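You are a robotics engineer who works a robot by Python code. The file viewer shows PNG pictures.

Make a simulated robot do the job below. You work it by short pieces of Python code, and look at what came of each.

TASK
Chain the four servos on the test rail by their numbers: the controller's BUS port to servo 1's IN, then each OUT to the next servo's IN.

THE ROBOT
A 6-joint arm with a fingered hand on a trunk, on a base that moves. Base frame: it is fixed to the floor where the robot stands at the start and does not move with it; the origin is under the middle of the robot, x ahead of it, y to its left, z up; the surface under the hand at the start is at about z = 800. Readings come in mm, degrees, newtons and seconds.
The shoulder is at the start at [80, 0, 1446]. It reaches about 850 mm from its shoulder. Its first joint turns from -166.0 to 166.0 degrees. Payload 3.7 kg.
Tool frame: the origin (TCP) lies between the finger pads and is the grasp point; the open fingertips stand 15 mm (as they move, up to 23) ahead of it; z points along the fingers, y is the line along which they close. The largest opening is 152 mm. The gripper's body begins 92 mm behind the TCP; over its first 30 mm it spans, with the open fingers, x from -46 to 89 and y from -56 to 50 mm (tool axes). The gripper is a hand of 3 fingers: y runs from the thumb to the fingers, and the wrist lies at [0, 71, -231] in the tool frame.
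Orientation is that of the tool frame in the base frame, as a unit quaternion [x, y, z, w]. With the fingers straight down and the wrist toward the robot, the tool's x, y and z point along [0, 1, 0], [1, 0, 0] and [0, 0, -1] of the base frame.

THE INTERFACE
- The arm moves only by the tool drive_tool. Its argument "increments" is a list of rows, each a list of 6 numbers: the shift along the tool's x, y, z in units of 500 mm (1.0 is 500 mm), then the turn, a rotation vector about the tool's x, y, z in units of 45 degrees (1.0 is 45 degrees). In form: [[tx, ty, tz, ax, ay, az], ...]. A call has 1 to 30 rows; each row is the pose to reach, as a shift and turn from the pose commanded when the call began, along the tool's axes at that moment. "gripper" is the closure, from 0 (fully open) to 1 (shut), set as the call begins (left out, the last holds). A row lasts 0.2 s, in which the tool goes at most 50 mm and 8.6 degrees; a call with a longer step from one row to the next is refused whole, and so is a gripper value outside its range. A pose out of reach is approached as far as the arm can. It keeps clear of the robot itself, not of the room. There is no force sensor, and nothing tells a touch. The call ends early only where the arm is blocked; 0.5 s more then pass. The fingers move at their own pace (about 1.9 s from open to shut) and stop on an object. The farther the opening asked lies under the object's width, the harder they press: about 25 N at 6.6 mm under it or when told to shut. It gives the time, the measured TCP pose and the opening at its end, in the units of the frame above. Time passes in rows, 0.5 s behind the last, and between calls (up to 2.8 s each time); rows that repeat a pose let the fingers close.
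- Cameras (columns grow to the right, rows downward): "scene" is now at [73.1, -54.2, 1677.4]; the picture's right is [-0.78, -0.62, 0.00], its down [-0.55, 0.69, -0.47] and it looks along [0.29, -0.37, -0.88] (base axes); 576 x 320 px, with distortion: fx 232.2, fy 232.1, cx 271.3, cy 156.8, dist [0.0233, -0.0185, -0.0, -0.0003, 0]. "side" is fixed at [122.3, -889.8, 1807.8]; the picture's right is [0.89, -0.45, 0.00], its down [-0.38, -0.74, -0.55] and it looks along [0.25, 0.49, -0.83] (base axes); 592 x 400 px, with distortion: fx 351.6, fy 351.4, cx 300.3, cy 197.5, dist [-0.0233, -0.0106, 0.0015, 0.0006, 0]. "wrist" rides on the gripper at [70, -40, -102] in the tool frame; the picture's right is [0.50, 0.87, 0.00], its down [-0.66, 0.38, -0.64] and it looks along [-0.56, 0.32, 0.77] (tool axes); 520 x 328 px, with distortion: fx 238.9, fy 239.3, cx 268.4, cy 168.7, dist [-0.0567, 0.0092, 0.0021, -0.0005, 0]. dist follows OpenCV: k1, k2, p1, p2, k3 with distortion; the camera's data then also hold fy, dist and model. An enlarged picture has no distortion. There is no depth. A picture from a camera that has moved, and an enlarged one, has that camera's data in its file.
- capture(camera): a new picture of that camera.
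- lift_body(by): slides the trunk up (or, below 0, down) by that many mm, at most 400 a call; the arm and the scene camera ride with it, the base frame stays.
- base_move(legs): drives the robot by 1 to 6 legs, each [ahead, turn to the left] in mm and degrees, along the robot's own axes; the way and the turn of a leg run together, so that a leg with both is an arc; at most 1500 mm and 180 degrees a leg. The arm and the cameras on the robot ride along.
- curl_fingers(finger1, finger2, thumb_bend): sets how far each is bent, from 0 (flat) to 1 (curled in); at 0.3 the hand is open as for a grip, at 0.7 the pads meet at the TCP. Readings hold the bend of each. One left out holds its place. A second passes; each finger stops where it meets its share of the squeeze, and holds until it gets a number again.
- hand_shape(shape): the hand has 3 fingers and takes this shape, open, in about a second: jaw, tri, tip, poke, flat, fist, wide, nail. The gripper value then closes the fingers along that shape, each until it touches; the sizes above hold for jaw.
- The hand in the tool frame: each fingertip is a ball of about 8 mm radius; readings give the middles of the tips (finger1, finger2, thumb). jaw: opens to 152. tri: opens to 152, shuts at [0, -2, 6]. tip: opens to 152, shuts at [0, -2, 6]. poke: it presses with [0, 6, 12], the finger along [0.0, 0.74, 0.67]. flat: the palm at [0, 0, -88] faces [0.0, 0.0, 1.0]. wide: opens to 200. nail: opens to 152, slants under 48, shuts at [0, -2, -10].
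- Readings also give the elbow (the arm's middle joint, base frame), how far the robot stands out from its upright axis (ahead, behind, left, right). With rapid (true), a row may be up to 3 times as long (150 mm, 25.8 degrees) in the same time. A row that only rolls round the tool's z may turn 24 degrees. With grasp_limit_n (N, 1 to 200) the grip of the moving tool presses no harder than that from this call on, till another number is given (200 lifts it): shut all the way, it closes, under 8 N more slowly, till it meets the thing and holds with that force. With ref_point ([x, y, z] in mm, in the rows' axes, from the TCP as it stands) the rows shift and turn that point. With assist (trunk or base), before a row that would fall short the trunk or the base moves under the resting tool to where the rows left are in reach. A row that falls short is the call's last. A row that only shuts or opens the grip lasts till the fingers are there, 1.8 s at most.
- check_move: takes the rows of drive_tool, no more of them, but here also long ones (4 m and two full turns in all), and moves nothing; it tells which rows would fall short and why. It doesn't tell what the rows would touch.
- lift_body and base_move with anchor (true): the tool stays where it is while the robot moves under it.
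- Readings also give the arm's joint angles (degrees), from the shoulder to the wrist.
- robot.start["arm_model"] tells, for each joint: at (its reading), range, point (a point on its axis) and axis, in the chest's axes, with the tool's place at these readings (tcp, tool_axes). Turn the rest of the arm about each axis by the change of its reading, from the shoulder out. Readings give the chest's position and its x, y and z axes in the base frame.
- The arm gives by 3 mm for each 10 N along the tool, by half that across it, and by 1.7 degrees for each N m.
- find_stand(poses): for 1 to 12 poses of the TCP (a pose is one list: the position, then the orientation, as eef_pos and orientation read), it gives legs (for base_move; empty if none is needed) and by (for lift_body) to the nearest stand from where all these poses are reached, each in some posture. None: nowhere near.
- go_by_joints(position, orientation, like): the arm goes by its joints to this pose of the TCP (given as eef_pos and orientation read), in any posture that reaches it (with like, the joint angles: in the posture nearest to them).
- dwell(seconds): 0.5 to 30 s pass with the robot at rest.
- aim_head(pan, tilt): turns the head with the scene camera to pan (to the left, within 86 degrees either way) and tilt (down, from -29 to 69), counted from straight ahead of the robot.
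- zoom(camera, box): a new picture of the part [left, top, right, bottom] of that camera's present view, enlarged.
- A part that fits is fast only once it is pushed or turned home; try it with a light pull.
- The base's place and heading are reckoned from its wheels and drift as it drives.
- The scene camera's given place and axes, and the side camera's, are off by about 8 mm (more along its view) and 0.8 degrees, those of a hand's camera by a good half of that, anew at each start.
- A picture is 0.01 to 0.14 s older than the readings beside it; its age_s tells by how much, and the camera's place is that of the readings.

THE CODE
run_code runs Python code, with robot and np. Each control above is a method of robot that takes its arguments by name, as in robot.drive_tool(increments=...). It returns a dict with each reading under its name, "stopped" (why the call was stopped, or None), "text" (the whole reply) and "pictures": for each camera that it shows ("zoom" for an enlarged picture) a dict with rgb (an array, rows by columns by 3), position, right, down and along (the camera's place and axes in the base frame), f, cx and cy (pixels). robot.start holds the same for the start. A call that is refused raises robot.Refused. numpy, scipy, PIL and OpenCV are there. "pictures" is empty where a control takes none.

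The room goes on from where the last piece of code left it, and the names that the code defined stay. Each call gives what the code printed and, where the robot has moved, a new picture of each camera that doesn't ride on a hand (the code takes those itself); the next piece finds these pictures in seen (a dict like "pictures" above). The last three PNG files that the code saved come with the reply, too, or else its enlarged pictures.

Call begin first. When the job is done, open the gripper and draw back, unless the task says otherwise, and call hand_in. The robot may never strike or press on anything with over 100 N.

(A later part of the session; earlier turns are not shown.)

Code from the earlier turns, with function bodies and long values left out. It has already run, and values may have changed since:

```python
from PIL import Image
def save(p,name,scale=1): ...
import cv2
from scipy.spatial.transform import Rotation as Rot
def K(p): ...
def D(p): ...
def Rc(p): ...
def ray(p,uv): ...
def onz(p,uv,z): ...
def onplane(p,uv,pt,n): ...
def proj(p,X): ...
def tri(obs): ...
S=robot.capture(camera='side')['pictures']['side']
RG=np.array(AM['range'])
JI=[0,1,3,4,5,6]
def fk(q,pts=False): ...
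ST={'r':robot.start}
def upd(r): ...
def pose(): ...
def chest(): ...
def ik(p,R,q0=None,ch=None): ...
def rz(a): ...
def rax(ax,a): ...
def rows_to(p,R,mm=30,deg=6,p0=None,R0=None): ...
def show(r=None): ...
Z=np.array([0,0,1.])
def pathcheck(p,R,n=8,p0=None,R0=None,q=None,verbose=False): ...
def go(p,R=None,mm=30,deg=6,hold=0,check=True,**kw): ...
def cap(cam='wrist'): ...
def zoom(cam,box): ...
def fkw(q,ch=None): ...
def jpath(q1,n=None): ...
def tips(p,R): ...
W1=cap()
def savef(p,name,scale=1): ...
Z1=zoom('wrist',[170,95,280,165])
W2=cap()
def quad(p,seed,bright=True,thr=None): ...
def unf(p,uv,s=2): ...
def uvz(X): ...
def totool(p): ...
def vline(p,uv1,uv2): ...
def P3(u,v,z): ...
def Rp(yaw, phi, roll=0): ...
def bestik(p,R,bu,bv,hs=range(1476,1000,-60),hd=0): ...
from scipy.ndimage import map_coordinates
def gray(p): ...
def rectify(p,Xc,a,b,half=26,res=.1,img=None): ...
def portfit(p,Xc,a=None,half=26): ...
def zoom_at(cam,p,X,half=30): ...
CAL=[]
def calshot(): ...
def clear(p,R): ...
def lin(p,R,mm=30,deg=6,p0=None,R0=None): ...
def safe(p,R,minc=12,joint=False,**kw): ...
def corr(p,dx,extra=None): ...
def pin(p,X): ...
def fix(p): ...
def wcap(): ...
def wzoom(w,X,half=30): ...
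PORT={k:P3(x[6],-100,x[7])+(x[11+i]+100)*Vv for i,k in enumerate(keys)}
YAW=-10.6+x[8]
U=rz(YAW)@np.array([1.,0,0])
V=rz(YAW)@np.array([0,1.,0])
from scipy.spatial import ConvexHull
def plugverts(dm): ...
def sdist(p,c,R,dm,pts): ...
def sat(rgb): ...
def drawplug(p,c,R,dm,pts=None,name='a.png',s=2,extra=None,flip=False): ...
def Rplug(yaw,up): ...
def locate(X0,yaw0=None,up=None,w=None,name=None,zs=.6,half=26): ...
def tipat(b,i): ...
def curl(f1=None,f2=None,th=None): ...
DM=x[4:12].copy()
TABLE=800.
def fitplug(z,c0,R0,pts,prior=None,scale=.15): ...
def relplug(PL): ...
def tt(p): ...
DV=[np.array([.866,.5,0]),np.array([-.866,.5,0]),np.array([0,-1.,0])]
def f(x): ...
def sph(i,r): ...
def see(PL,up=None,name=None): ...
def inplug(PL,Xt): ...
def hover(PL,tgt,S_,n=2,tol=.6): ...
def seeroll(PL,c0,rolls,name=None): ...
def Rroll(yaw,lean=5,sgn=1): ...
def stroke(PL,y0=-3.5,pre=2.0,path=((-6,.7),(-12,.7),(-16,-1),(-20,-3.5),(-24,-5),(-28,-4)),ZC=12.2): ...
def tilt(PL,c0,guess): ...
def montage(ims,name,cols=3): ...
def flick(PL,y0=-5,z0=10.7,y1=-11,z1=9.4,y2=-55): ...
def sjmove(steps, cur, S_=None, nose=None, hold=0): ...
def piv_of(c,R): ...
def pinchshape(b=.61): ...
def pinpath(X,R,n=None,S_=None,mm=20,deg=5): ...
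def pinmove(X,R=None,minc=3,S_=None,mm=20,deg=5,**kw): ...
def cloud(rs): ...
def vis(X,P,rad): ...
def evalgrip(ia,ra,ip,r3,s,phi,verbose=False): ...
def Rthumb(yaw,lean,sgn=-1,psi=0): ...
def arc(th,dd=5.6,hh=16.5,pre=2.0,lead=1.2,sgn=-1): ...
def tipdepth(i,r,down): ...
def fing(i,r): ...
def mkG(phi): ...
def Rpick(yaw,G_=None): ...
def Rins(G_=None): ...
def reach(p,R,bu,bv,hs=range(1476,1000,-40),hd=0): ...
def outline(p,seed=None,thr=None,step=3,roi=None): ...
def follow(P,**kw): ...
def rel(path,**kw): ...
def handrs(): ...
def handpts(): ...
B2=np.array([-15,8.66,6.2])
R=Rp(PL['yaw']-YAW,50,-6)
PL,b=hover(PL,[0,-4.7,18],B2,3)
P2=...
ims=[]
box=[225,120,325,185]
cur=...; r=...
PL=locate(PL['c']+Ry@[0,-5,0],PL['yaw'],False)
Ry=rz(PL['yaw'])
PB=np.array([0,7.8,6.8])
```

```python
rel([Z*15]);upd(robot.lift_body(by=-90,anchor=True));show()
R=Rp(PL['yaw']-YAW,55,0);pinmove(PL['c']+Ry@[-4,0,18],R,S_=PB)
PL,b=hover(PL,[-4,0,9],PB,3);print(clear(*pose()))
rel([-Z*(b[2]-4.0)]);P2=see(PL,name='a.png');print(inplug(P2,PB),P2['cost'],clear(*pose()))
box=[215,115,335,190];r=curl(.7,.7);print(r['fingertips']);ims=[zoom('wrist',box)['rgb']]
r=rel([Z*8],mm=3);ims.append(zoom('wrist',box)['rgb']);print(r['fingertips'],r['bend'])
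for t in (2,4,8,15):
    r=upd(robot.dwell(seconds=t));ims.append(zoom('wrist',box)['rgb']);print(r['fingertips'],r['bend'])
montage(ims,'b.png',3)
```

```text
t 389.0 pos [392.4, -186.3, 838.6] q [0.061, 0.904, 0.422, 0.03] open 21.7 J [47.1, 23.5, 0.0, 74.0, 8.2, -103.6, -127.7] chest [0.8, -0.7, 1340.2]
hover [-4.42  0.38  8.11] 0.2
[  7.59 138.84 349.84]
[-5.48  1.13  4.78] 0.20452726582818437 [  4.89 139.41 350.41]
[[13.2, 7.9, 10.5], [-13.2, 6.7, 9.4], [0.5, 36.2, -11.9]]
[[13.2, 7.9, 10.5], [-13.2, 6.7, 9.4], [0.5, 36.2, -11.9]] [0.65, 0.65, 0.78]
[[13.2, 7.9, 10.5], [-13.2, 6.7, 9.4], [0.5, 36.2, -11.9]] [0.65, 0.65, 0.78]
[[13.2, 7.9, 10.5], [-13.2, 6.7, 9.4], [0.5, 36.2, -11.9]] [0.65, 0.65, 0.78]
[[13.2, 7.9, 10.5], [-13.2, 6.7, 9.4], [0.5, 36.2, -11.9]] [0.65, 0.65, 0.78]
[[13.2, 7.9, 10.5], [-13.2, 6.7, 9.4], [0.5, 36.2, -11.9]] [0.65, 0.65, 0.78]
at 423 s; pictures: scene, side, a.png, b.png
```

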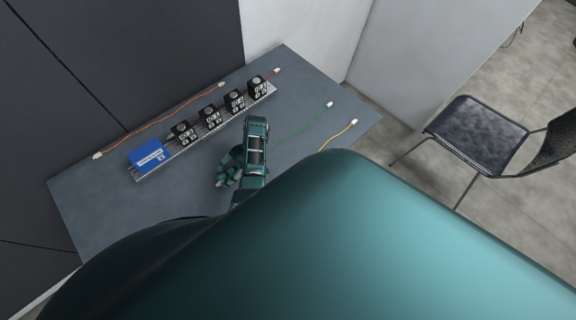

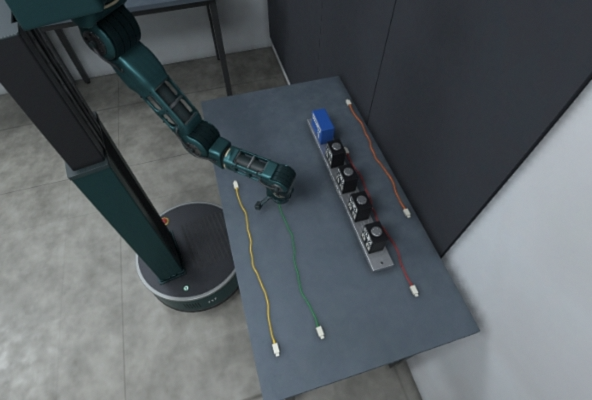

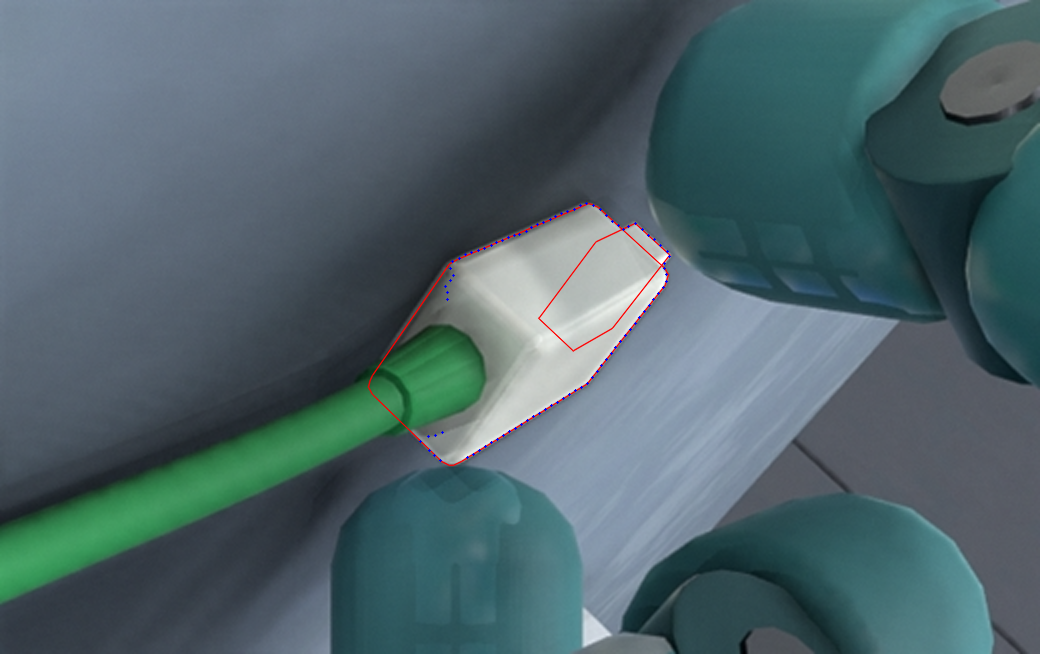

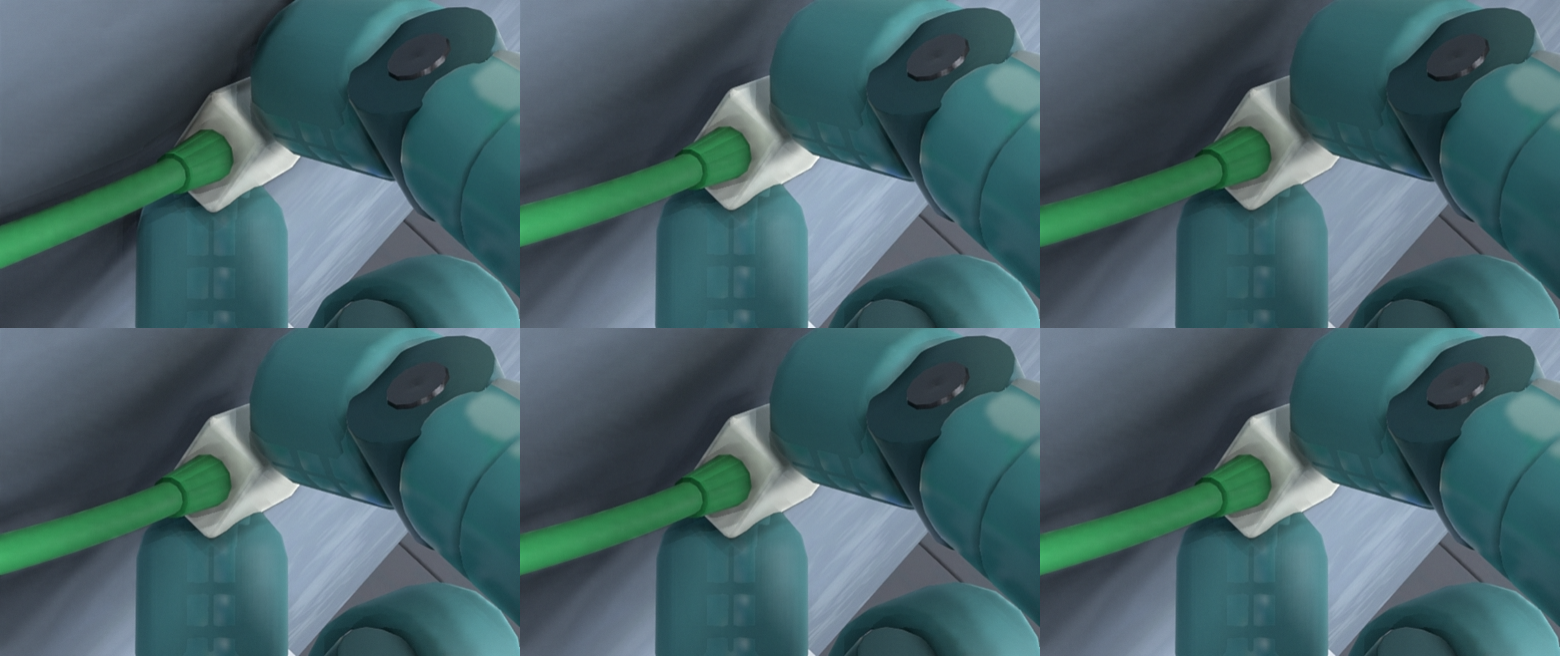

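```python
rel([Z*12],mm=5);w=wcap();save(w,'a.png',2)
Gt=P2['tool'][1].T@P2['R'];ct=P2['tool'][1].T@(P2['c']-P2['tool'][0]);print('before closing',ct,Gt)
def inhand(ct,Gt,name=None,sr=2.):
    z=tt(zoom('wrist',[235,120,315,172]));pts,m=outline(z,pin(z,ct-Gt[:,0]*10))
    pr=lambda c,R,x:np.r_[(c-ct)/3,np.degrees(Rot.from_matrix(R@Gt.T).as_rotvec())/sr]
    c,R,s=fitplug(z,ct,Gt,pts,pr,1.);c,R,s=fitplug(z,c,R,pts,pr,.15)
    cov=np.linalg.inv(s.jac.T@s.jac)
    if name: drawplug(z,c,R,DM,pts,name)
    print('in hand',c,'turn (plug axes)',np.degrees(Rot.from_matrix(Gt.T@R).as_rotvec()),'sd',np.sqrt(np.diag(cov)),len(pts),round(s.cost/len(pts),2));return c,R
c1,G1_=inhand(ct,Gt,'b.png')
```

```text
before closing [-1.2   7.02 14.02] [[-0.01  1.    0.  ]
 [ 0.57  0.01  0.82]
 [ 0.82  0.01 -0.57]]
in hand [ 4.04  6.9  15.63] turn (plug axes) [ 0.6  -0.1  -0.91] sd [1.21 0.62 1.68 0.91 1.78 1.22] 105 2.12
at 424 s; pictures: scene, side, a.png, b.png
```

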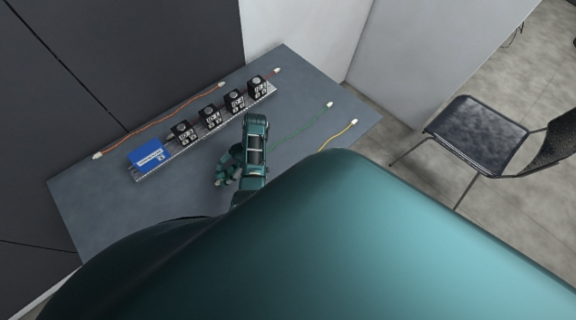

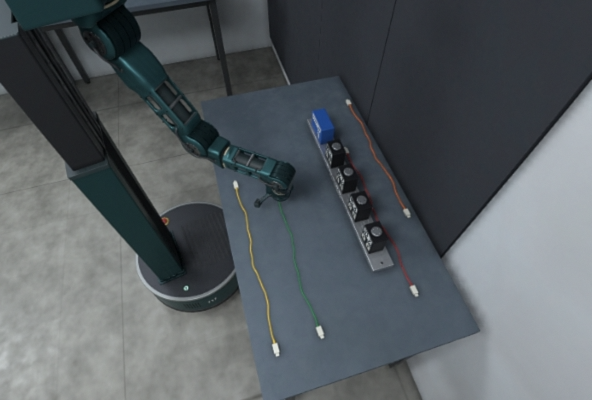

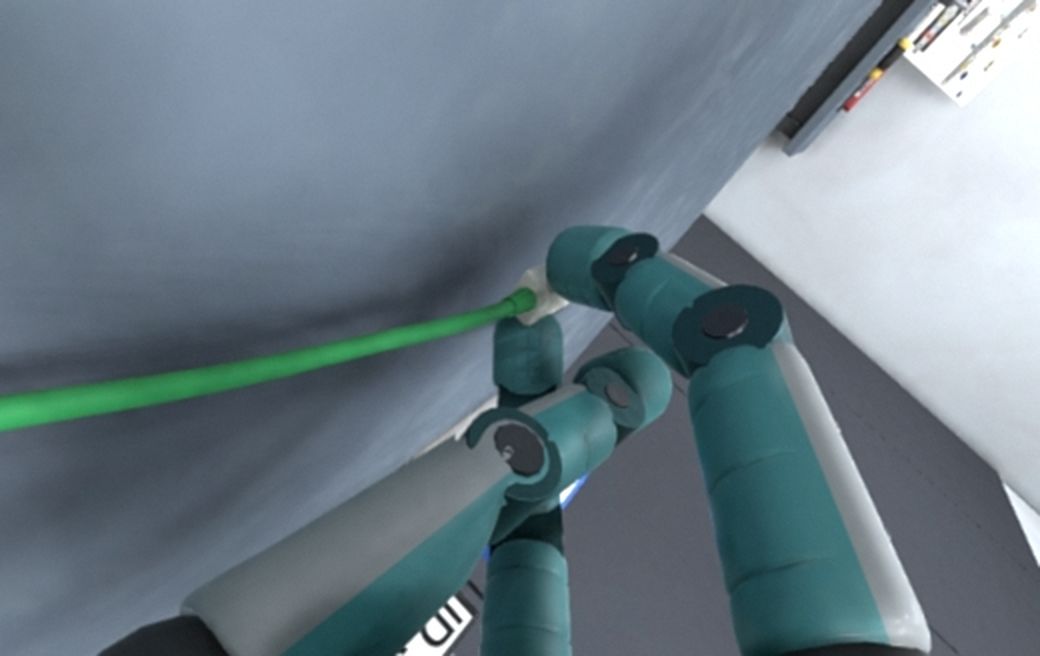

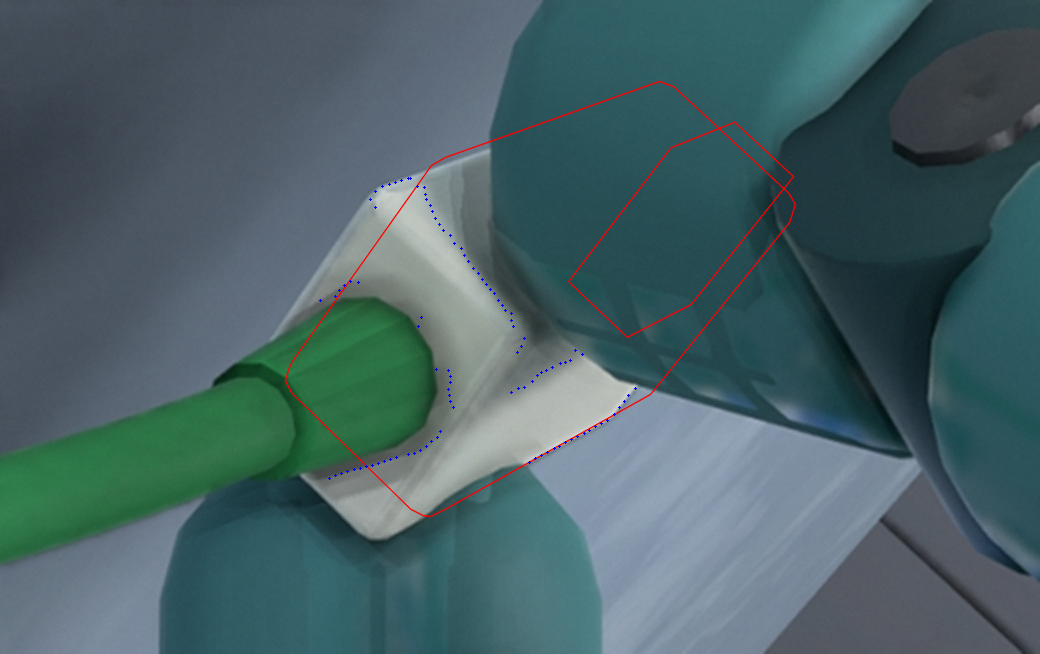

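```python
def silpts(p,c,R,gap=4.):
    H=[];out=[]
    for Vx in plugverts(DM):
        uv=pin(p,c+Vx@R.T);h=ConvexHull(uv);H.append((uv[h.vertices],h.equations))
    for k,(v,eq) in enumerate(H):
        v2=np.vstack([v,v[:1]]);L=np.r_[0,np.cumsum(np.linalg.norm(np.diff(v2,axis=0),axis=1))];s_=np.arange(0,L[-1],gap)
        pts=np.stack([np.interp(s_,L,v2[:,0]),np.interp(s_,L,v2[:,1])],1);n=eq[(pts@eq[:,:2].T+eq[:,2]).argmax(1),:2]
        o=H[1-k][1];keep=(pts@o[:,:2].T+o[:,2]).max(1)>.5;out.append(np.c_[pts,n][keep])
    return np.vstack(out)
def edges(p,c,R,k,gap=4.,minc=14,nofinger=False):
    rgb=cv2.GaussianBlur(p['rgb'].astype(np.float32),(0,0),.8);g=rgb.min(2);h,w=g.shape;out=[];ks=np.arange(-k-2,k+2.01,.25)
    for x0,y0,nx,ny in silpts(p,c,R,gap):
        x=np.array([x0,y0])+ks[:,None]*[nx,ny]
        if x.min()<1 or x[:,0].max()>w-2 or x[:,1].max()>h-2: continue
        pr=map_coordinates(g,x.T[::-1],order=1);d=pr[:-16]-pr[16:];sc=d*(1-.4*(ks[8:-8]/(k+.1))**2);i=sc.argmax()
        if d[i]<minc: continue
        ci=rgb[tuple(np.round(x[i]).astype(int)[::-1])];co=rgb[tuple(np.round(x[i+16]).astype(int)[::-1])]
        if (ci.max()-ci.min())/ci.max()>.2 or ci[0]<.88*ci[2]: continue
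        if co[0]>.965*co[2] and (co.max()-co.min())/co.max()<.17 and co.min()>70: continue      # still plug outside
        if nofinger and co[1]>1.35*co[0]+4: continue
        dd=np.clip(pr[i:i+16]-pr[i+1:i+17],0,None);dd=np.clip(dd-dd.max()*.4,0,None);out.append(dd@((x[i:i+16]+x[i+1:i+17])/2)/dd.sum())
    return np.array(out)
def track(z,c,R,prior,ks=(16,10,6,3,3),name=None,gap=4.,flip=False):
    mmpx=np.linalg.norm(c-z['position'])/z['f']
    for k in ks:
        pts=edges(z,c,R,k,gap,nofinger=k>8)
        if len(pts)<8: print('few edges',len(pts));return c,R,None,pts
        c,R,s=fitplug(z,c,R,pts,prior,max(.12,k*mmpx/3.5))
    if name: drawplug(z,c,R,DM,pts,name,flip=flip)
    return c,R,s,pts
def inhand(ct,Gt,name=None,sr=2.,sx=.4):
    z=tt(zoom('wrist',[235,120,315,172]))
    pr=lambda c,R,x:np.r_[(c[0]-XMID)/sx,(c-ct)[1:]/3,np.degrees(Rot.from_matrix(R@Gt.T).as_rotvec())/sr]
    c,R,s,pts=track(z,np.r_[XMID,ct[1:]],Gt,pr,name=name)
    cov=np.linalg.inv(s.jac.T@s.jac)
    print('in hand',c,'turn (plug axes)',np.degrees(Rot.from_matrix(Gt.T@R).as_rotvec()),'sd',np.sqrt(np.diag(cov)),len(pts),round(s.cost/len(pts),2));return c,R
XMID=0.
c1,G1_=inhand(ct,Gt,'b.png',sr=4,sx=2)
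n1=np.array([.5,-.866,0]);print([(lambda X:(X@DV[0],X[2]))(onplane(tt(w),np.array(k)/2,n1*10,n1)) for k in [(726,321),(625,256)]])
```

```text
few edges 6
Traceback (most recent call last):
  File "code76", line 38, in <module>
    c1,G1_=inhand(ct,Gt,'b.png',sr=4,sx=2)
           ~~~~~~^^^^^^^^^^^^^^^^^^^^^^^^^
  File "code76", line 35, in inhand
    cov=np.linalg.inv(s.jac.T@s.jac)
                      ^^^^^
AttributeError: 'NoneType' object has no attribute 'jac'
at 424 s; pictures: 953_zoom.png
```

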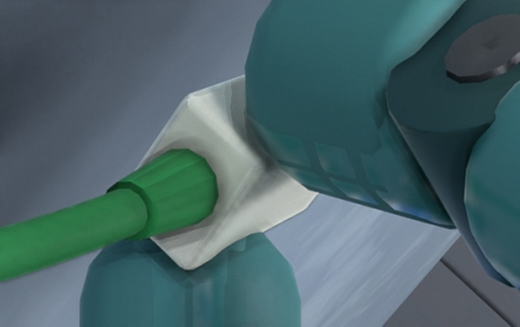

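```python
def plugness(p):
    rgb=cv2.GaussianBlur(p['rgb'].astype(np.float32),(0,0),1.);R_,G_,B_=rgb.transpose(2,0,1);st=sat(rgb)
    pl=(R_>.95*B_)&(st<.2)&(R_>60);bg=(R_<.91*B_)&(G_<1.3*R_)
    return pl.astype(np.float32)-bg
def coarse(z,c,R,dirs,rng=5,step=.5):
    P=plugness(z);best=None
    for a in np.arange(-rng,rng+.01,step):
        for b in np.arange(-rng,rng+.01,step):
            cc=c+a*dirs[0]+b*dirs[1];m=np.zeros(P.shape,'uint8')
            for Vx in plugverts(DM): cv2.fillConvexPoly(m,cv2.convexHull(np.round(pin(z,cc+Vx@R.T)).astype(np.int32)),1)
            sc=P[m>0].sum()-.02*(a*a+b*b)
            if best is None or sc>best[0]: best=(sc,cc)
    return best[1]
def inhand(ct,Gt,name=None,sr=2.,sx=.4,z=None):
    z=z or tt(zoom('wrist',[235,120,315,172]));c0=coarse(z,np.r_[XMID,ct[1:]],Gt,[np.array([0,1.,0]),np.array([0,0,1.])],7,.7)
    pr=lambda c,R,x:np.r_[(c[0]-XMID)/sx,(c-c0)[1:]/3,np.degrees(Rot.from_matrix(R@Gt.T).as_rotvec())/sr]
    c,R,s,pts=track(z,c0,Gt,pr,ks=(10,7,5,3,3),name=name)
    cov=np.linalg.inv(s.jac.T@s.jac)
    print('in hand',c0,c,'turn (plug axes)',np.degrees(Rot.from_matrix(Gt.T@R).as_rotvec()),'sd',np.sqrt(np.diag(cov)),len(pts),round(s.cost/len(pts),2));return c,R
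n1=np.array([.5,-.866,0]);print([(lambda X:(X@DV[0],X[2]))(onplane(tt(w),np.array(k)/2,n1*10,n1)) for k in [(726,321),(625,256)]])
zz=tt(zoom('wrist',[235,120,315,172]));drawplug(zz,ct,Gt,DM,None,'a.png')
c1,G1_=inhand(ct,Gt,'b.png',sr=4,sx=2)
```

```text
[(np.float64(43.97679911340958), np.float64(-38.98160971633699)), (np.float64(31.04604128765657), np.float64(-8.164175857388358))]
in hand [ 0.    7.02 18.22] [ 0.88  6.12 16.92] turn (plug axes) [-1.07 -1.58  0.15] sd [0.45 0.22 0.65 0.27 0.52 0.58] 68 0.23
at 424 s; pictures: a.png, b.png
```

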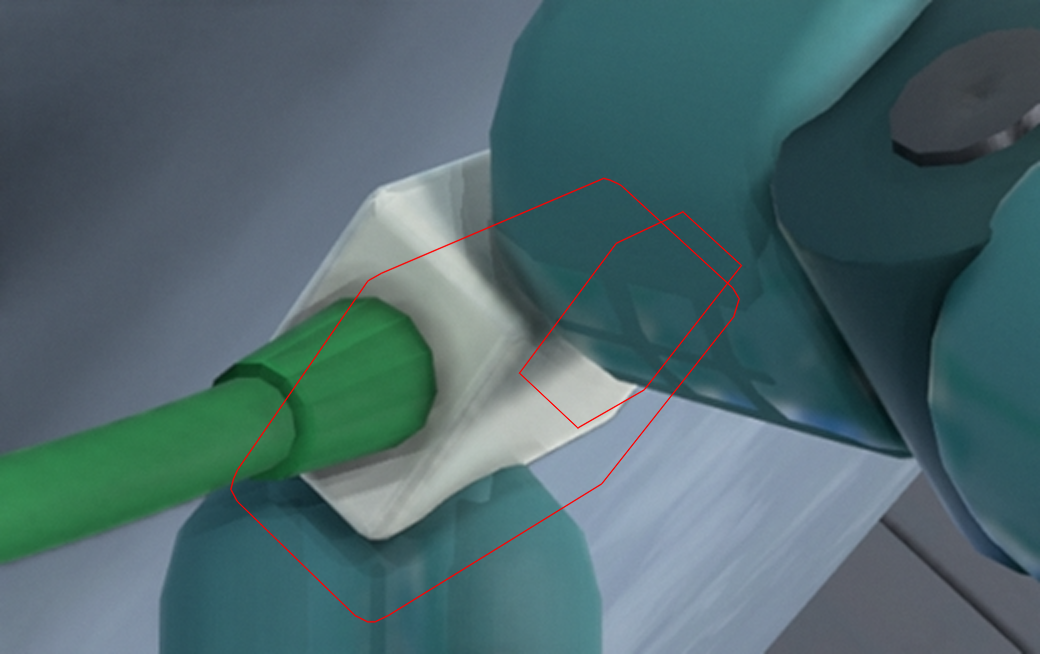

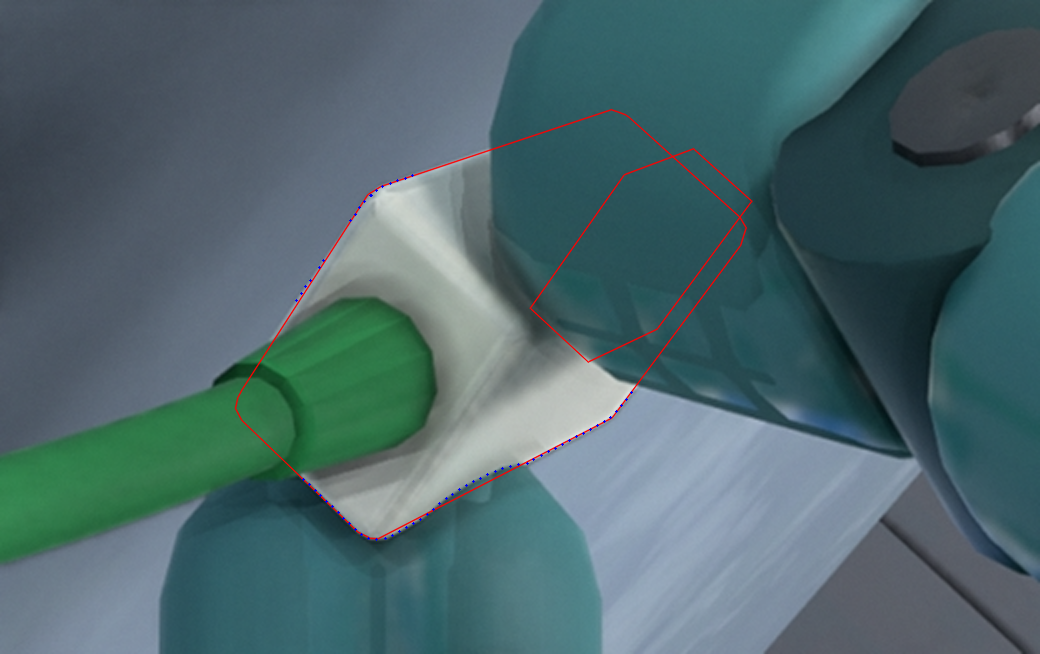

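```python
HC,HG=c1.copy(),G1_.copy()
TIPX=DM[0]/2+DM[3]
def Rplug_ins(pitch=5,roll=5,yaw=0): return rz(YAW+yaw)@rax([0,1,0],pitch)@rax([1,0,0],90-roll)
def inspose(X,pitch=5,roll=5,yaw=0):
    R=Rplug_ins(pitch,roll,yaw)@HG.T;return np.array(X)-R@(HC+HG[:,0]*TIPX),R
_fing2=fing
LOADED=np.array([[36,-96],[44,-39],[31,-8.2],[15.2,10]])
def fing(i,r):
    if r=='load': return np.array([DV[i]*a+[0,0,b] for a,b in LOADED])
    return _fing2(i,r)
def handrs():
    ft=np.array(ST['r']['fingertips']);rs=[]
    for i,t in enumerate(ft):
        rs.append('flat' if t[2]>13 else 'load' if (i<2 and t[2]>8.3 and t@DV[i]<19) else 'fold' if (i==2 and t[1]>31 and t[2]>-20) else float(t@DV[i]))
    return rs
print(handrs())
for pr in [(0,0),(4,4),(5,5),(6,6)]:
    p,R=inspose(PORT['bus']+U*7,*pr);P,rad,own=cloud(handrs());Y=uvz(p+P@R.T);h=Y[:,2]-TABLE-rad
    print(pr,clear(p,R),'low by part',{int(o):round(h[own==o].min(),1) for o in (3,4,5,6,9)})
for bu,bv in [(0,0),(0,-280),(0,-450),(80,-450)]:
    for v in (0,-230,-476):
        o=reach(*inspose(P3(618,v,844)),bu,bv,hd=10 if bv==0 else 0);print(bu,bv,'port v',v,[h for h,q in o],o[len(o)//2][1] if o else None)
```

```text
['load', 'load', 'fold']
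(0, 0) [-12.64   7.82 218.82] low by part {3: np.float64(-8.9), 4: np.float64(-7.4), 5: np.float64(5.5), 6: np.float64(28.7), 9: np.float64(-12.6)}
(4, 4) [ -1.74   7.15 218.15] low by part {3: np.float64(-1.7), 4: np.float64(-0.2), 5: np.float64(9.6), 6: np.float64(36.6), 9: np.float64(4.6)}
(5, 5) [  0.1    6.89 217.89] low by part {3: np.float64(0.1), 4: np.float64(1.6), 5: np.float64(10.6), 6: np.float64(38.4), 9: np.float64(8.1)}
(6, 6) [  1.97   6.62 217.62] low by part {3: np.float64(2.0), 4: np.float64(3.5), 5: np.float64(11.7), 6: np.float64(40.2), 9: np.float64(11.6)}
0 0 port v 0 [1276, 1236, 1196, 1156, 1116, 1076, 1036] [  40.51   20.97    0.     81.13   88.83 -107.79   14.64]
0 0 port v -230 [] None
0 0 port v -476 [] None
0 -280 port v 0 [1316, 1276, 1236, 1196, 1156, 1116, 1076, 1036] [-12.8   12.35   0.    94.07  77.16 -66.6   23.64]
0 -280 port v -230 [1316, 1276, 1236, 1196, 1156, 1116, 1076, 1036] [  22.46   15.78    0.     89.1    87.69 -100.05   17.74]
0 -280 port v -476 [] None
0 -450 port v 0 [1276, 1236, 1196, 1156, 1116, 1076, 1036] [-35.01  24.71   0.    75.06  72.54 -43.99  22.81]
0 -450 port v -230 [1316, 1276, 1236, 1196, 1156, 1116, 1076, 1036] [ -3.44  10.94   0.    96.05  80.28 -75.5   22.37]
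0 -450 port v -476 [1276, 1236, 1196, 1156, 1116, 1076, 1036] [  32.01   21.92    0.     79.61   88.94 -109.24   14.01]
80 -450 port v 0 [1316, 1276, 1236, 1196, 1156, 1116, 1076, 1036] [-42.03  13.61   0.    92.28  61.73 -40.04  35.22]
80 -450 port v -230 [1396, 1356, 1316, 1276, 1236, 1196, 1156, 1116, 1076, 1036] [ -4.42  -3.12   0.   104.49  81.53 -73.67  16.76]
80 -450 port v -476 [1316] [  38.81   15.73    0.     53.26   75.58 -111.76  -21.43]
at 424 s; pictures: none, as the robot has not moved
```

```python
def plugpose(X,Rw): R=Rw@HG.T;return np.array(X)-R@HC,R
def plugnow():
    p,R=pose();return p+R@HC,R@HG
def chain(way,p0=None,R0=None,mm=20,deg=5):
    if p0 is None: p0,R0=plugnow()
    P=[]
    for X,Rw in way: P+=lin(np.array(X,float),Rw,mm,deg,p0,R0);p0,R0=np.array(X,float),Rw
    return [plugpose(a,B) for a,B in P]
def ikpath(P,h=None,q=None):
    c,Rch=chest();ch=(np.r_[c[:2],c[2] if h is None else h],Rch);worst=0;m=1e9;Q=[]
    for a,B in P:
        q,e=ik(a,B,q,ch);worst=max(worst,e);Q.append(q)
    Q=np.array(Q);m=min((Q-RG[:,0])[:,JI].min(),(RG[:,1]-Q)[:,JI].min(),Q[:,3].min()-20)
    return round(worst,1),round(m,1),round(np.abs(np.diff(Q,axis=0)).max(),1) if len(Q)>1 else 0,Q[-1]
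X0,Rw0=plugnow();print(uvz(X0))
way=[(X0+Z*40,Rw0),(P3(520,-30,885),rz(YAW+10)@rax([1,0,0],20)),(P3(540,-1,885),Rplug_ins(6,6)),(P3(560,-1,850),Rplug_ins(6,6)),(P3(606,-1,846),Rplug_ins(6,6))]
for h in (1340,1310,1290,1270,1250):
    print(h,[ikpath(chain(way[:k]),h)[:3] for k in (1,2,3,5)],ikpath(chain(way),h)[3])
print(np.min([clear(*a) for a in chain(way)],0))
```

```text
[ 416.83 -105.98  820.15]
1340 [(0.0, np.float64(6.1), np.float64(4.3)), (0.0, np.float64(1.0), np.float64(7.4)), (0.0, np.float64(1.0), np.float64(7.4)), (14.5, np.float64(-6.5), np.float64(16.9))] [ 39.7   36.79   0.    13.49  74.39 -95.67 -36.73]
1310 [(0.0, np.float64(0.1), np.float64(4.0)), (14.5, np.float64(0.0), np.float64(7.6)), (14.5, np.float64(0.0), np.float64(7.6)), (14.5, np.float64(-6.5), np.float64(20.4))] [ 40.04  38.71   0.    13.49  74.77 -99.35 -35.74]
1290 [(14.3, np.float64(0.0), np.float64(1.7)), (26.3, np.float64(0.0), np.float64(7.6)), (26.3, np.float64(0.0), np.float64(7.6)), (26.3, np.float64(0.0), np.float64(8.1))] [  40.05   29.53    0.     37.77   77.71 -103.07  -20.81]
1270 [(28.6, np.float64(0.0), np.float64(1.9)), (37.9, np.float64(0.0), np.float64(7.6)), (37.9, np.float64(0.0), np.float64(7.6)), (37.9, np.float64(0.0), np.float64(7.6))] [  40.04   26.49    0.     48.14   79.47 -104.52  -13.41]
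1250 [(42.7, np.float64(0.0), np.float64(2.0)), (49.5, np.float64(0.0), np.float64(7.6)), (49.5, np.float64(0.0), np.float64(7.6)), (49.5, np.float64(0.0), np.float64(7.6))] [  40.04   24.65    0.     55.93   81.05 -105.53   -7.35]
[  2.06   5.97 216.97]
at 424 s; pictures: none, as the robot has not moved
```

```python
def carry(way,minc=3,**kw):
    P=chain(way,**kw);e=ikpath(P);c=np.min([clear(*a) for a in P],0)
    if e[0]>.5 or c.min()<minc: raise Exception(f'{e} clearance {c}')
    return follow(P)
carry(way[:2],mm=15,deg=4);print(ST['r']['fingertips'])
carry(way[2:3],mm=15,deg=4);print(ST['r']['fingertips']);show()
upd(robot.lift_body(by=-70,anchor=True));show()
c1,G1_=inhand(HC,HG,'a.png',sr=4,sx=2);save(wcap(),'b.png',2)
save(zoom_at('side',S,plugnow()[0]-V*80-U*60,200),'c.png',2)
```

```text
[[12.3, 7.3, 9.4], [-13.2, 6.7, 9.4], [0.5, 36.2, -11.9]]
[[12.3, 7.3, 9.4], [-13.2, 6.7, 9.4], [0.5, 36.2, -11.9]]
t 433.3 pos [516.0, -100.3, 886.8] q [0.731, 0.175, 0.643, -0.147] open 22.3 J [45.2, 16.4, 0.0, 57.7, 77.6, -109.0, -14.8] chest [-0.6, 0.4, 1340.9]
t 435.0 pos [515.5, -98.9, 886.8] q [0.73, 0.175, 0.644, -0.147] open 22.3 J [45.2, 12.6, 0.0, 78.9, 84.2, -111.8, 3.5] chest [-0.7, -0.5, 1270.3]
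in hand [ 0.    6.82 18.32] [ 0.86  5.65 16.99] turn (plug axes) [0.22 3.62 0.4 ] sd [0.73 0.19 0.75 0.82 2.08 0.74] 70 0.14
at 435 s; pictures: scene, side, a.png, b.png, c.png
```

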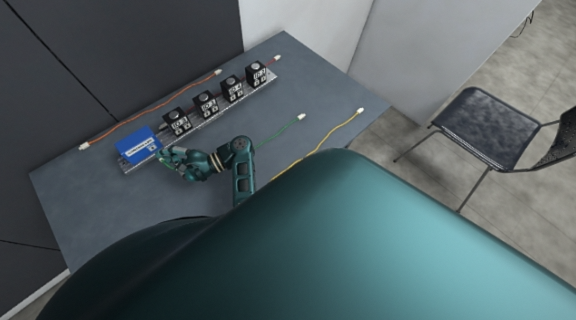

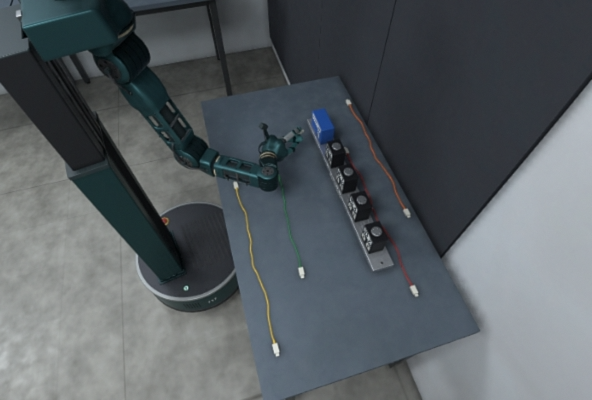

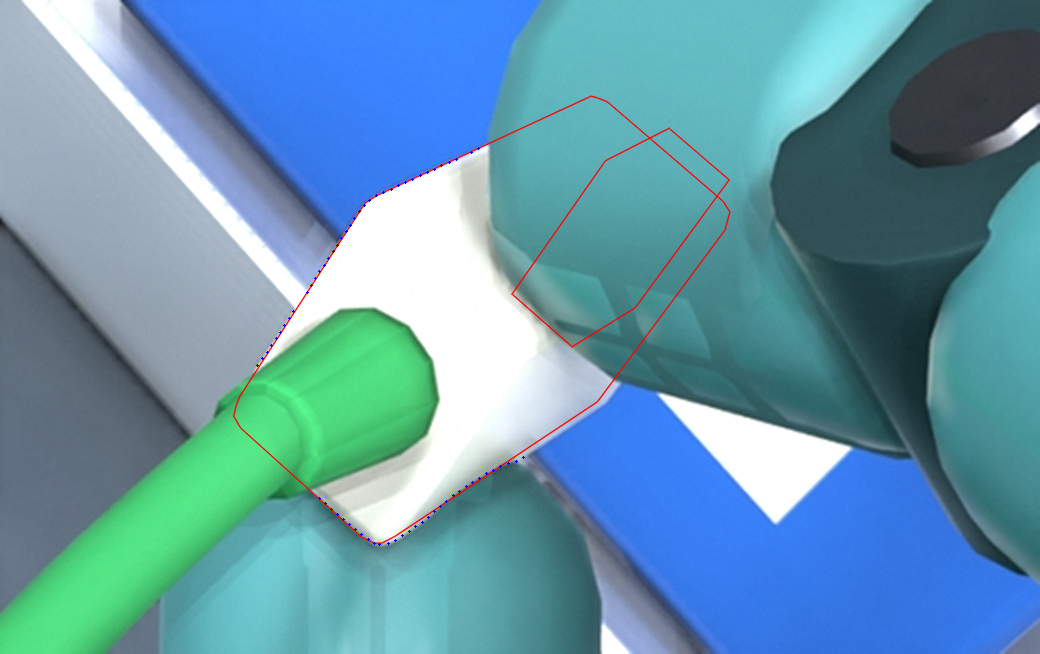

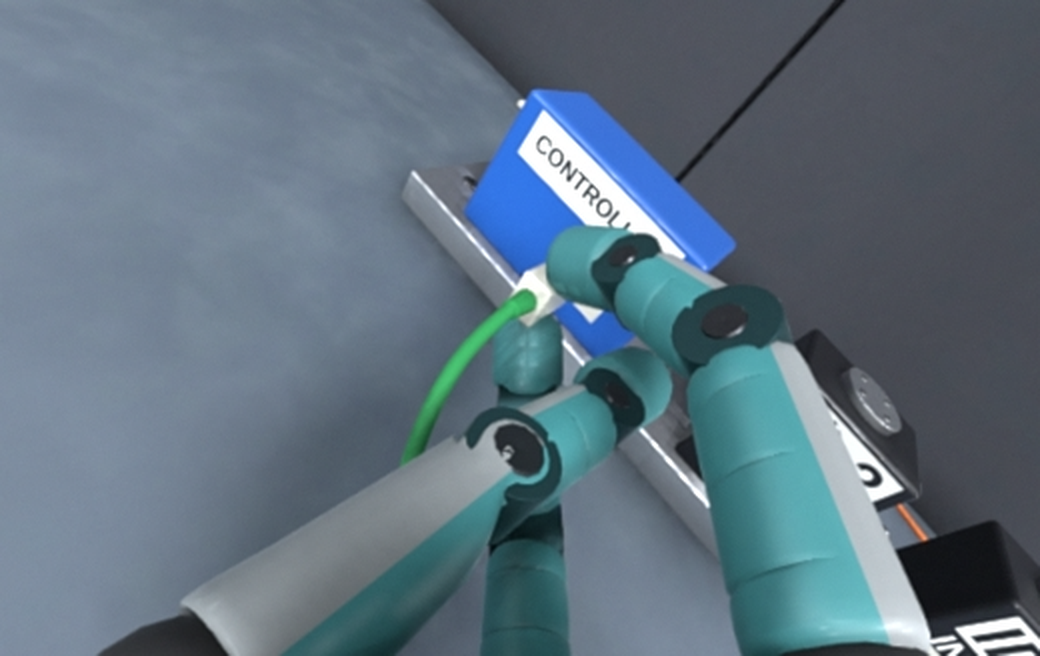

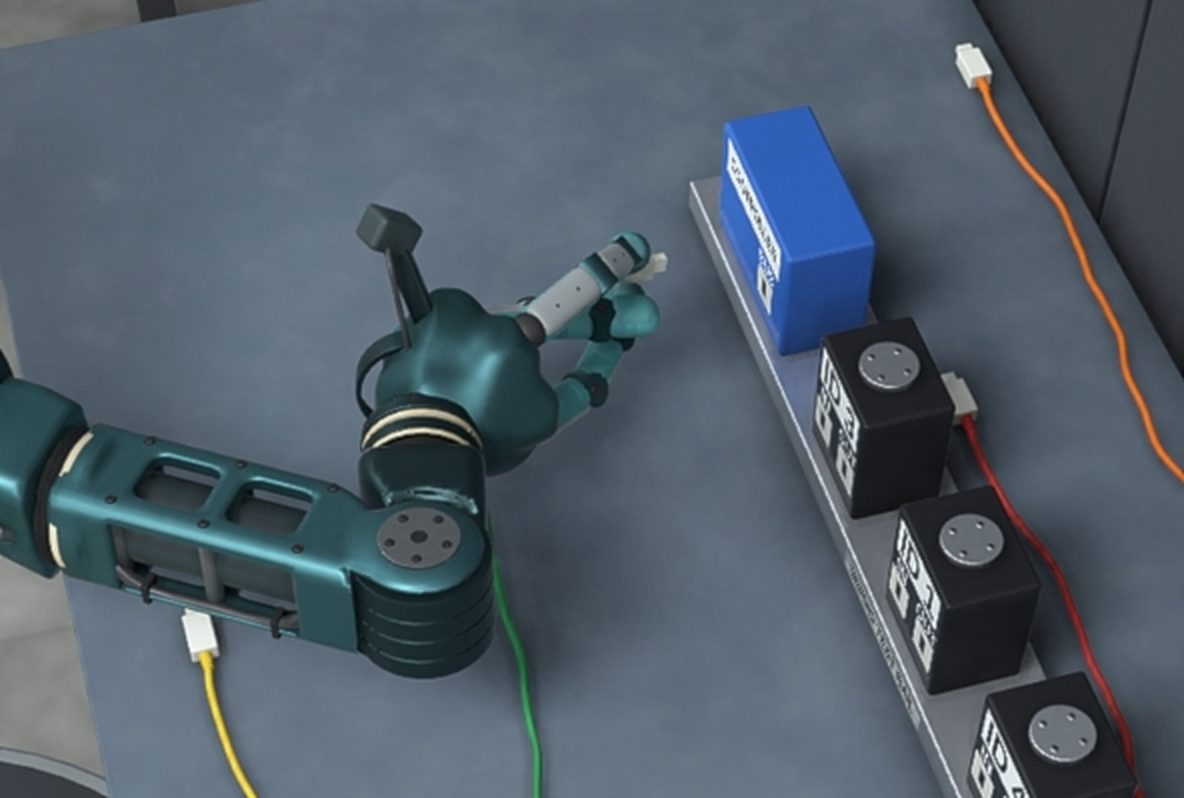

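```python
HC,HG=c1.copy(),G1_.copy()
Rw=Rplug_ins(6,6);tipoff=Rw[:,0]*TIPX
carry([(PORT['bus']-U*30+Z*8-tipoff,Rw)],mm=10,deg=3);carry([(PORT['bus']-U*18+Z*1-tipoff,Rw)],mm=5,deg=3,minc=1);show();print(ST['r']['fingertips'])
C=cap('scene');zs=zoom_at('side',S,PORT['bus']-U*15,30);zc=zoom_at('scene',C,PORT['bus']-U*15,30);save(zs,'a.png',2);save(zc,'b.png',2);save(wcap(),'c.png',2)
```

```text
t 437.2 pos [554.8, -103.8, 848.8] q [0.734, 0.159, 0.648, -0.126] open 22.3 J [41.6, 17.7, 0.0, 62.9, 81.1, -103.7, -7.4] chest [-0.4, -0.7, 1270.4]
[[12.3, 7.3, 9.4], [-13.2, 6.7, 9.4], [0.5, 36.2, -11.9]]
at 437 s; pictures: scene, side, a.png, b.png, c.png
```

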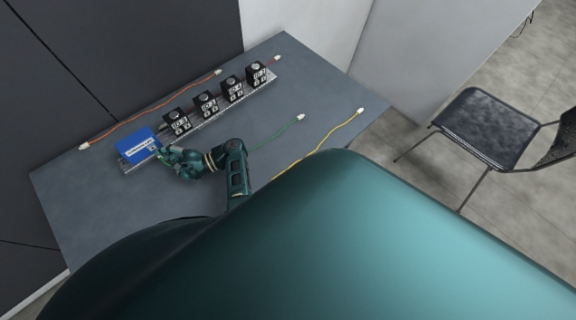

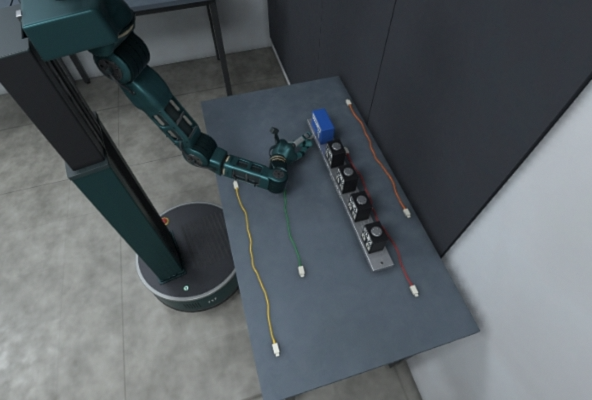

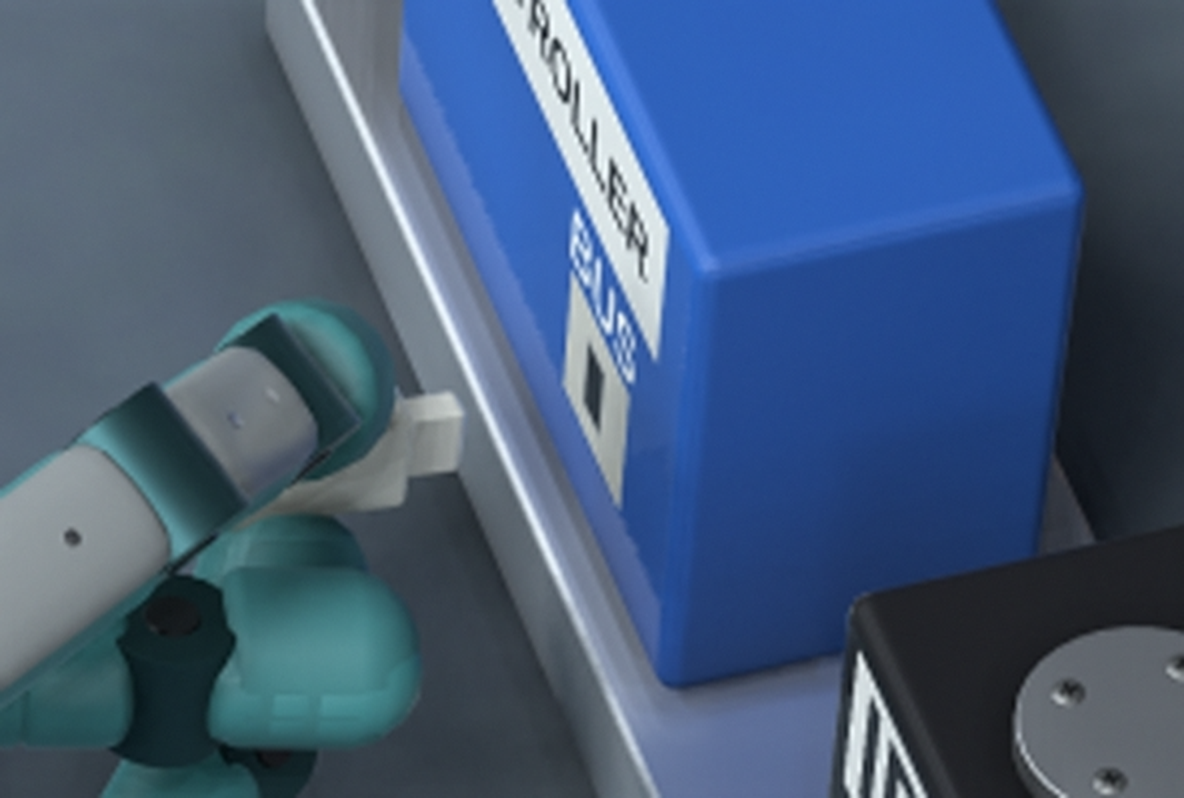

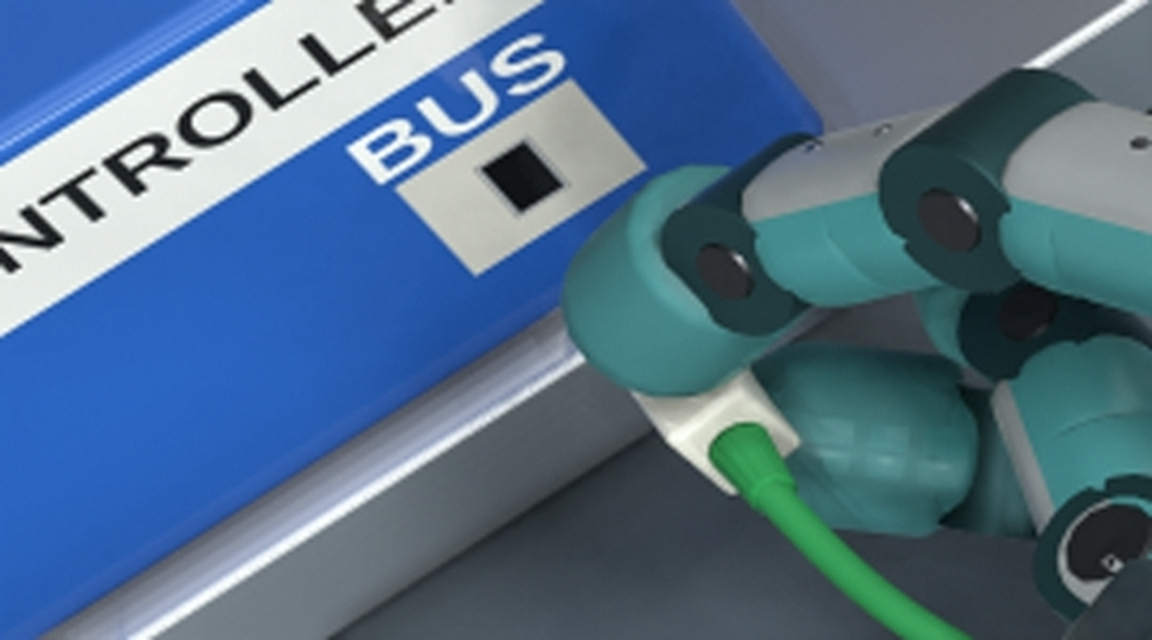

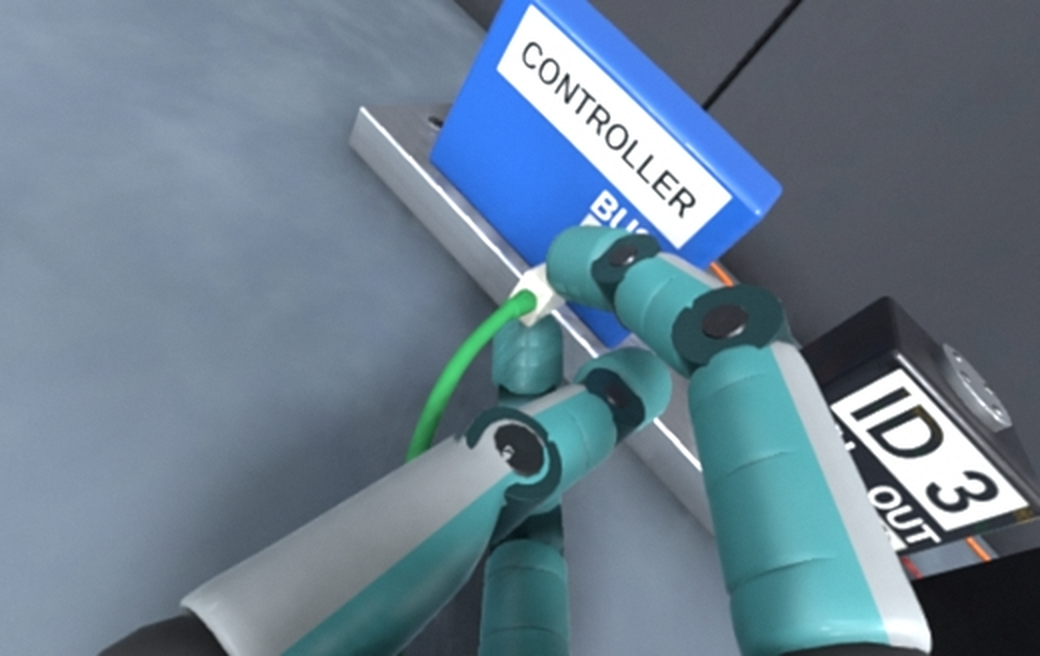

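```python
for k,a,b in [('4in','1in',1),('4out','1out',1),('2in','1in',2),('2out','1out',2)]: PORT[k]=PORT[a]+b*(PORT['1in']-PORT['3in'])
def rectfit(p,Xc,box,k=1.5):
    # box: v0,v1,z0,z1 round Xc on the face; gives the four refined values
    half=max(abs(np.array(box)))+4;g,s=rectify(p,Xc,V,Z,half);out=[]
    for e in range(4):
        ax=e//2;sg=1 if e%2 else -1;lo,hi=box[2-2*ax],box[3-2*ax];vals=[]
        for t in np.linspace(lo+1.5,hi-1.5,40):
            ks=np.arange(-k,k+.01,.05);x=np.zeros((len(ks),2));x[:,1-ax]=t;x[:,ax]=box[e]+sg*ks
            pr=map_coordinates(g,[(x[:,1]-s[0])/.1,(x[:,0]-s[0])/.1],order=1);d=-np.diff(pr)
            if pr[:len(pr)//2].max()-pr[len(pr)//2:].min()<70: continue
            wv=np.clip(d-d.max()*.5,0,None);vals.append(wv@((x[1:,ax]+x[:-1,ax])/2)/wv.sum())
        out.append(np.median(vals) if len(vals)>12 else np.nan)
    return np.array(out),g
for nm,p in [('Z1',Z1),('W1',W1),('W2',W2)]+[(i,CAL[i][0]) for i in (1,2,6,7)]:
    if 'tool' not in p: continue
    q=fix(p);c,sc=portfit(q,PORT['3in']);
    if c is None: continue
    Xc=np.mean([onplane(q,a,PORT['3in'],U) for a in c],0);fr,_=rectfit(q,Xc,[-11,11,-10.3,10.3]);lb,g=rectfit(q,Xc,[-45,11,24,46],3)
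    print(nm,uvz(Xc-PORT['3in']),fr,lb)
    if nm=='Z1': Image.fromarray(g[::-1,::-1].astype('uint8')).save('a.png')
for nm,p in [('W1',W1),('W2',W2),(1,CAL[1][0]),(6,CAL[6][0])]:
    q=fix(p);c,sc=portfit(q,PORT['bus'])
    if c is None: continue
    Xc=np.mean([onplane(q,a,PORT['bus'],U) for a in c],0);fr,_=rectfit(q,Xc,[-11,11,-10.3,10.3]);lb,g=rectfit(q,Xc,[-17,66,24,46],4)
    print(nm,uvz(Xc-PORT['bus']),fr,lb)
    if nm=='W2': Image.fromarray(g[::-1,::-1].astype('uint8')).resize((700,700)).save('b.png')
```

```text
Z1 [-0.   -0.32  0.36] [-11.16  11.16 -10.33  10.35] [-43.37   9.53  23.62  47.02]
W2 [ 0.    0.34 -0.68] [-11.27  11.25 -10.46  10.45] [-19.35  69.    24.2   47.34]
at 437 s; pictures: a.png, b.png
```

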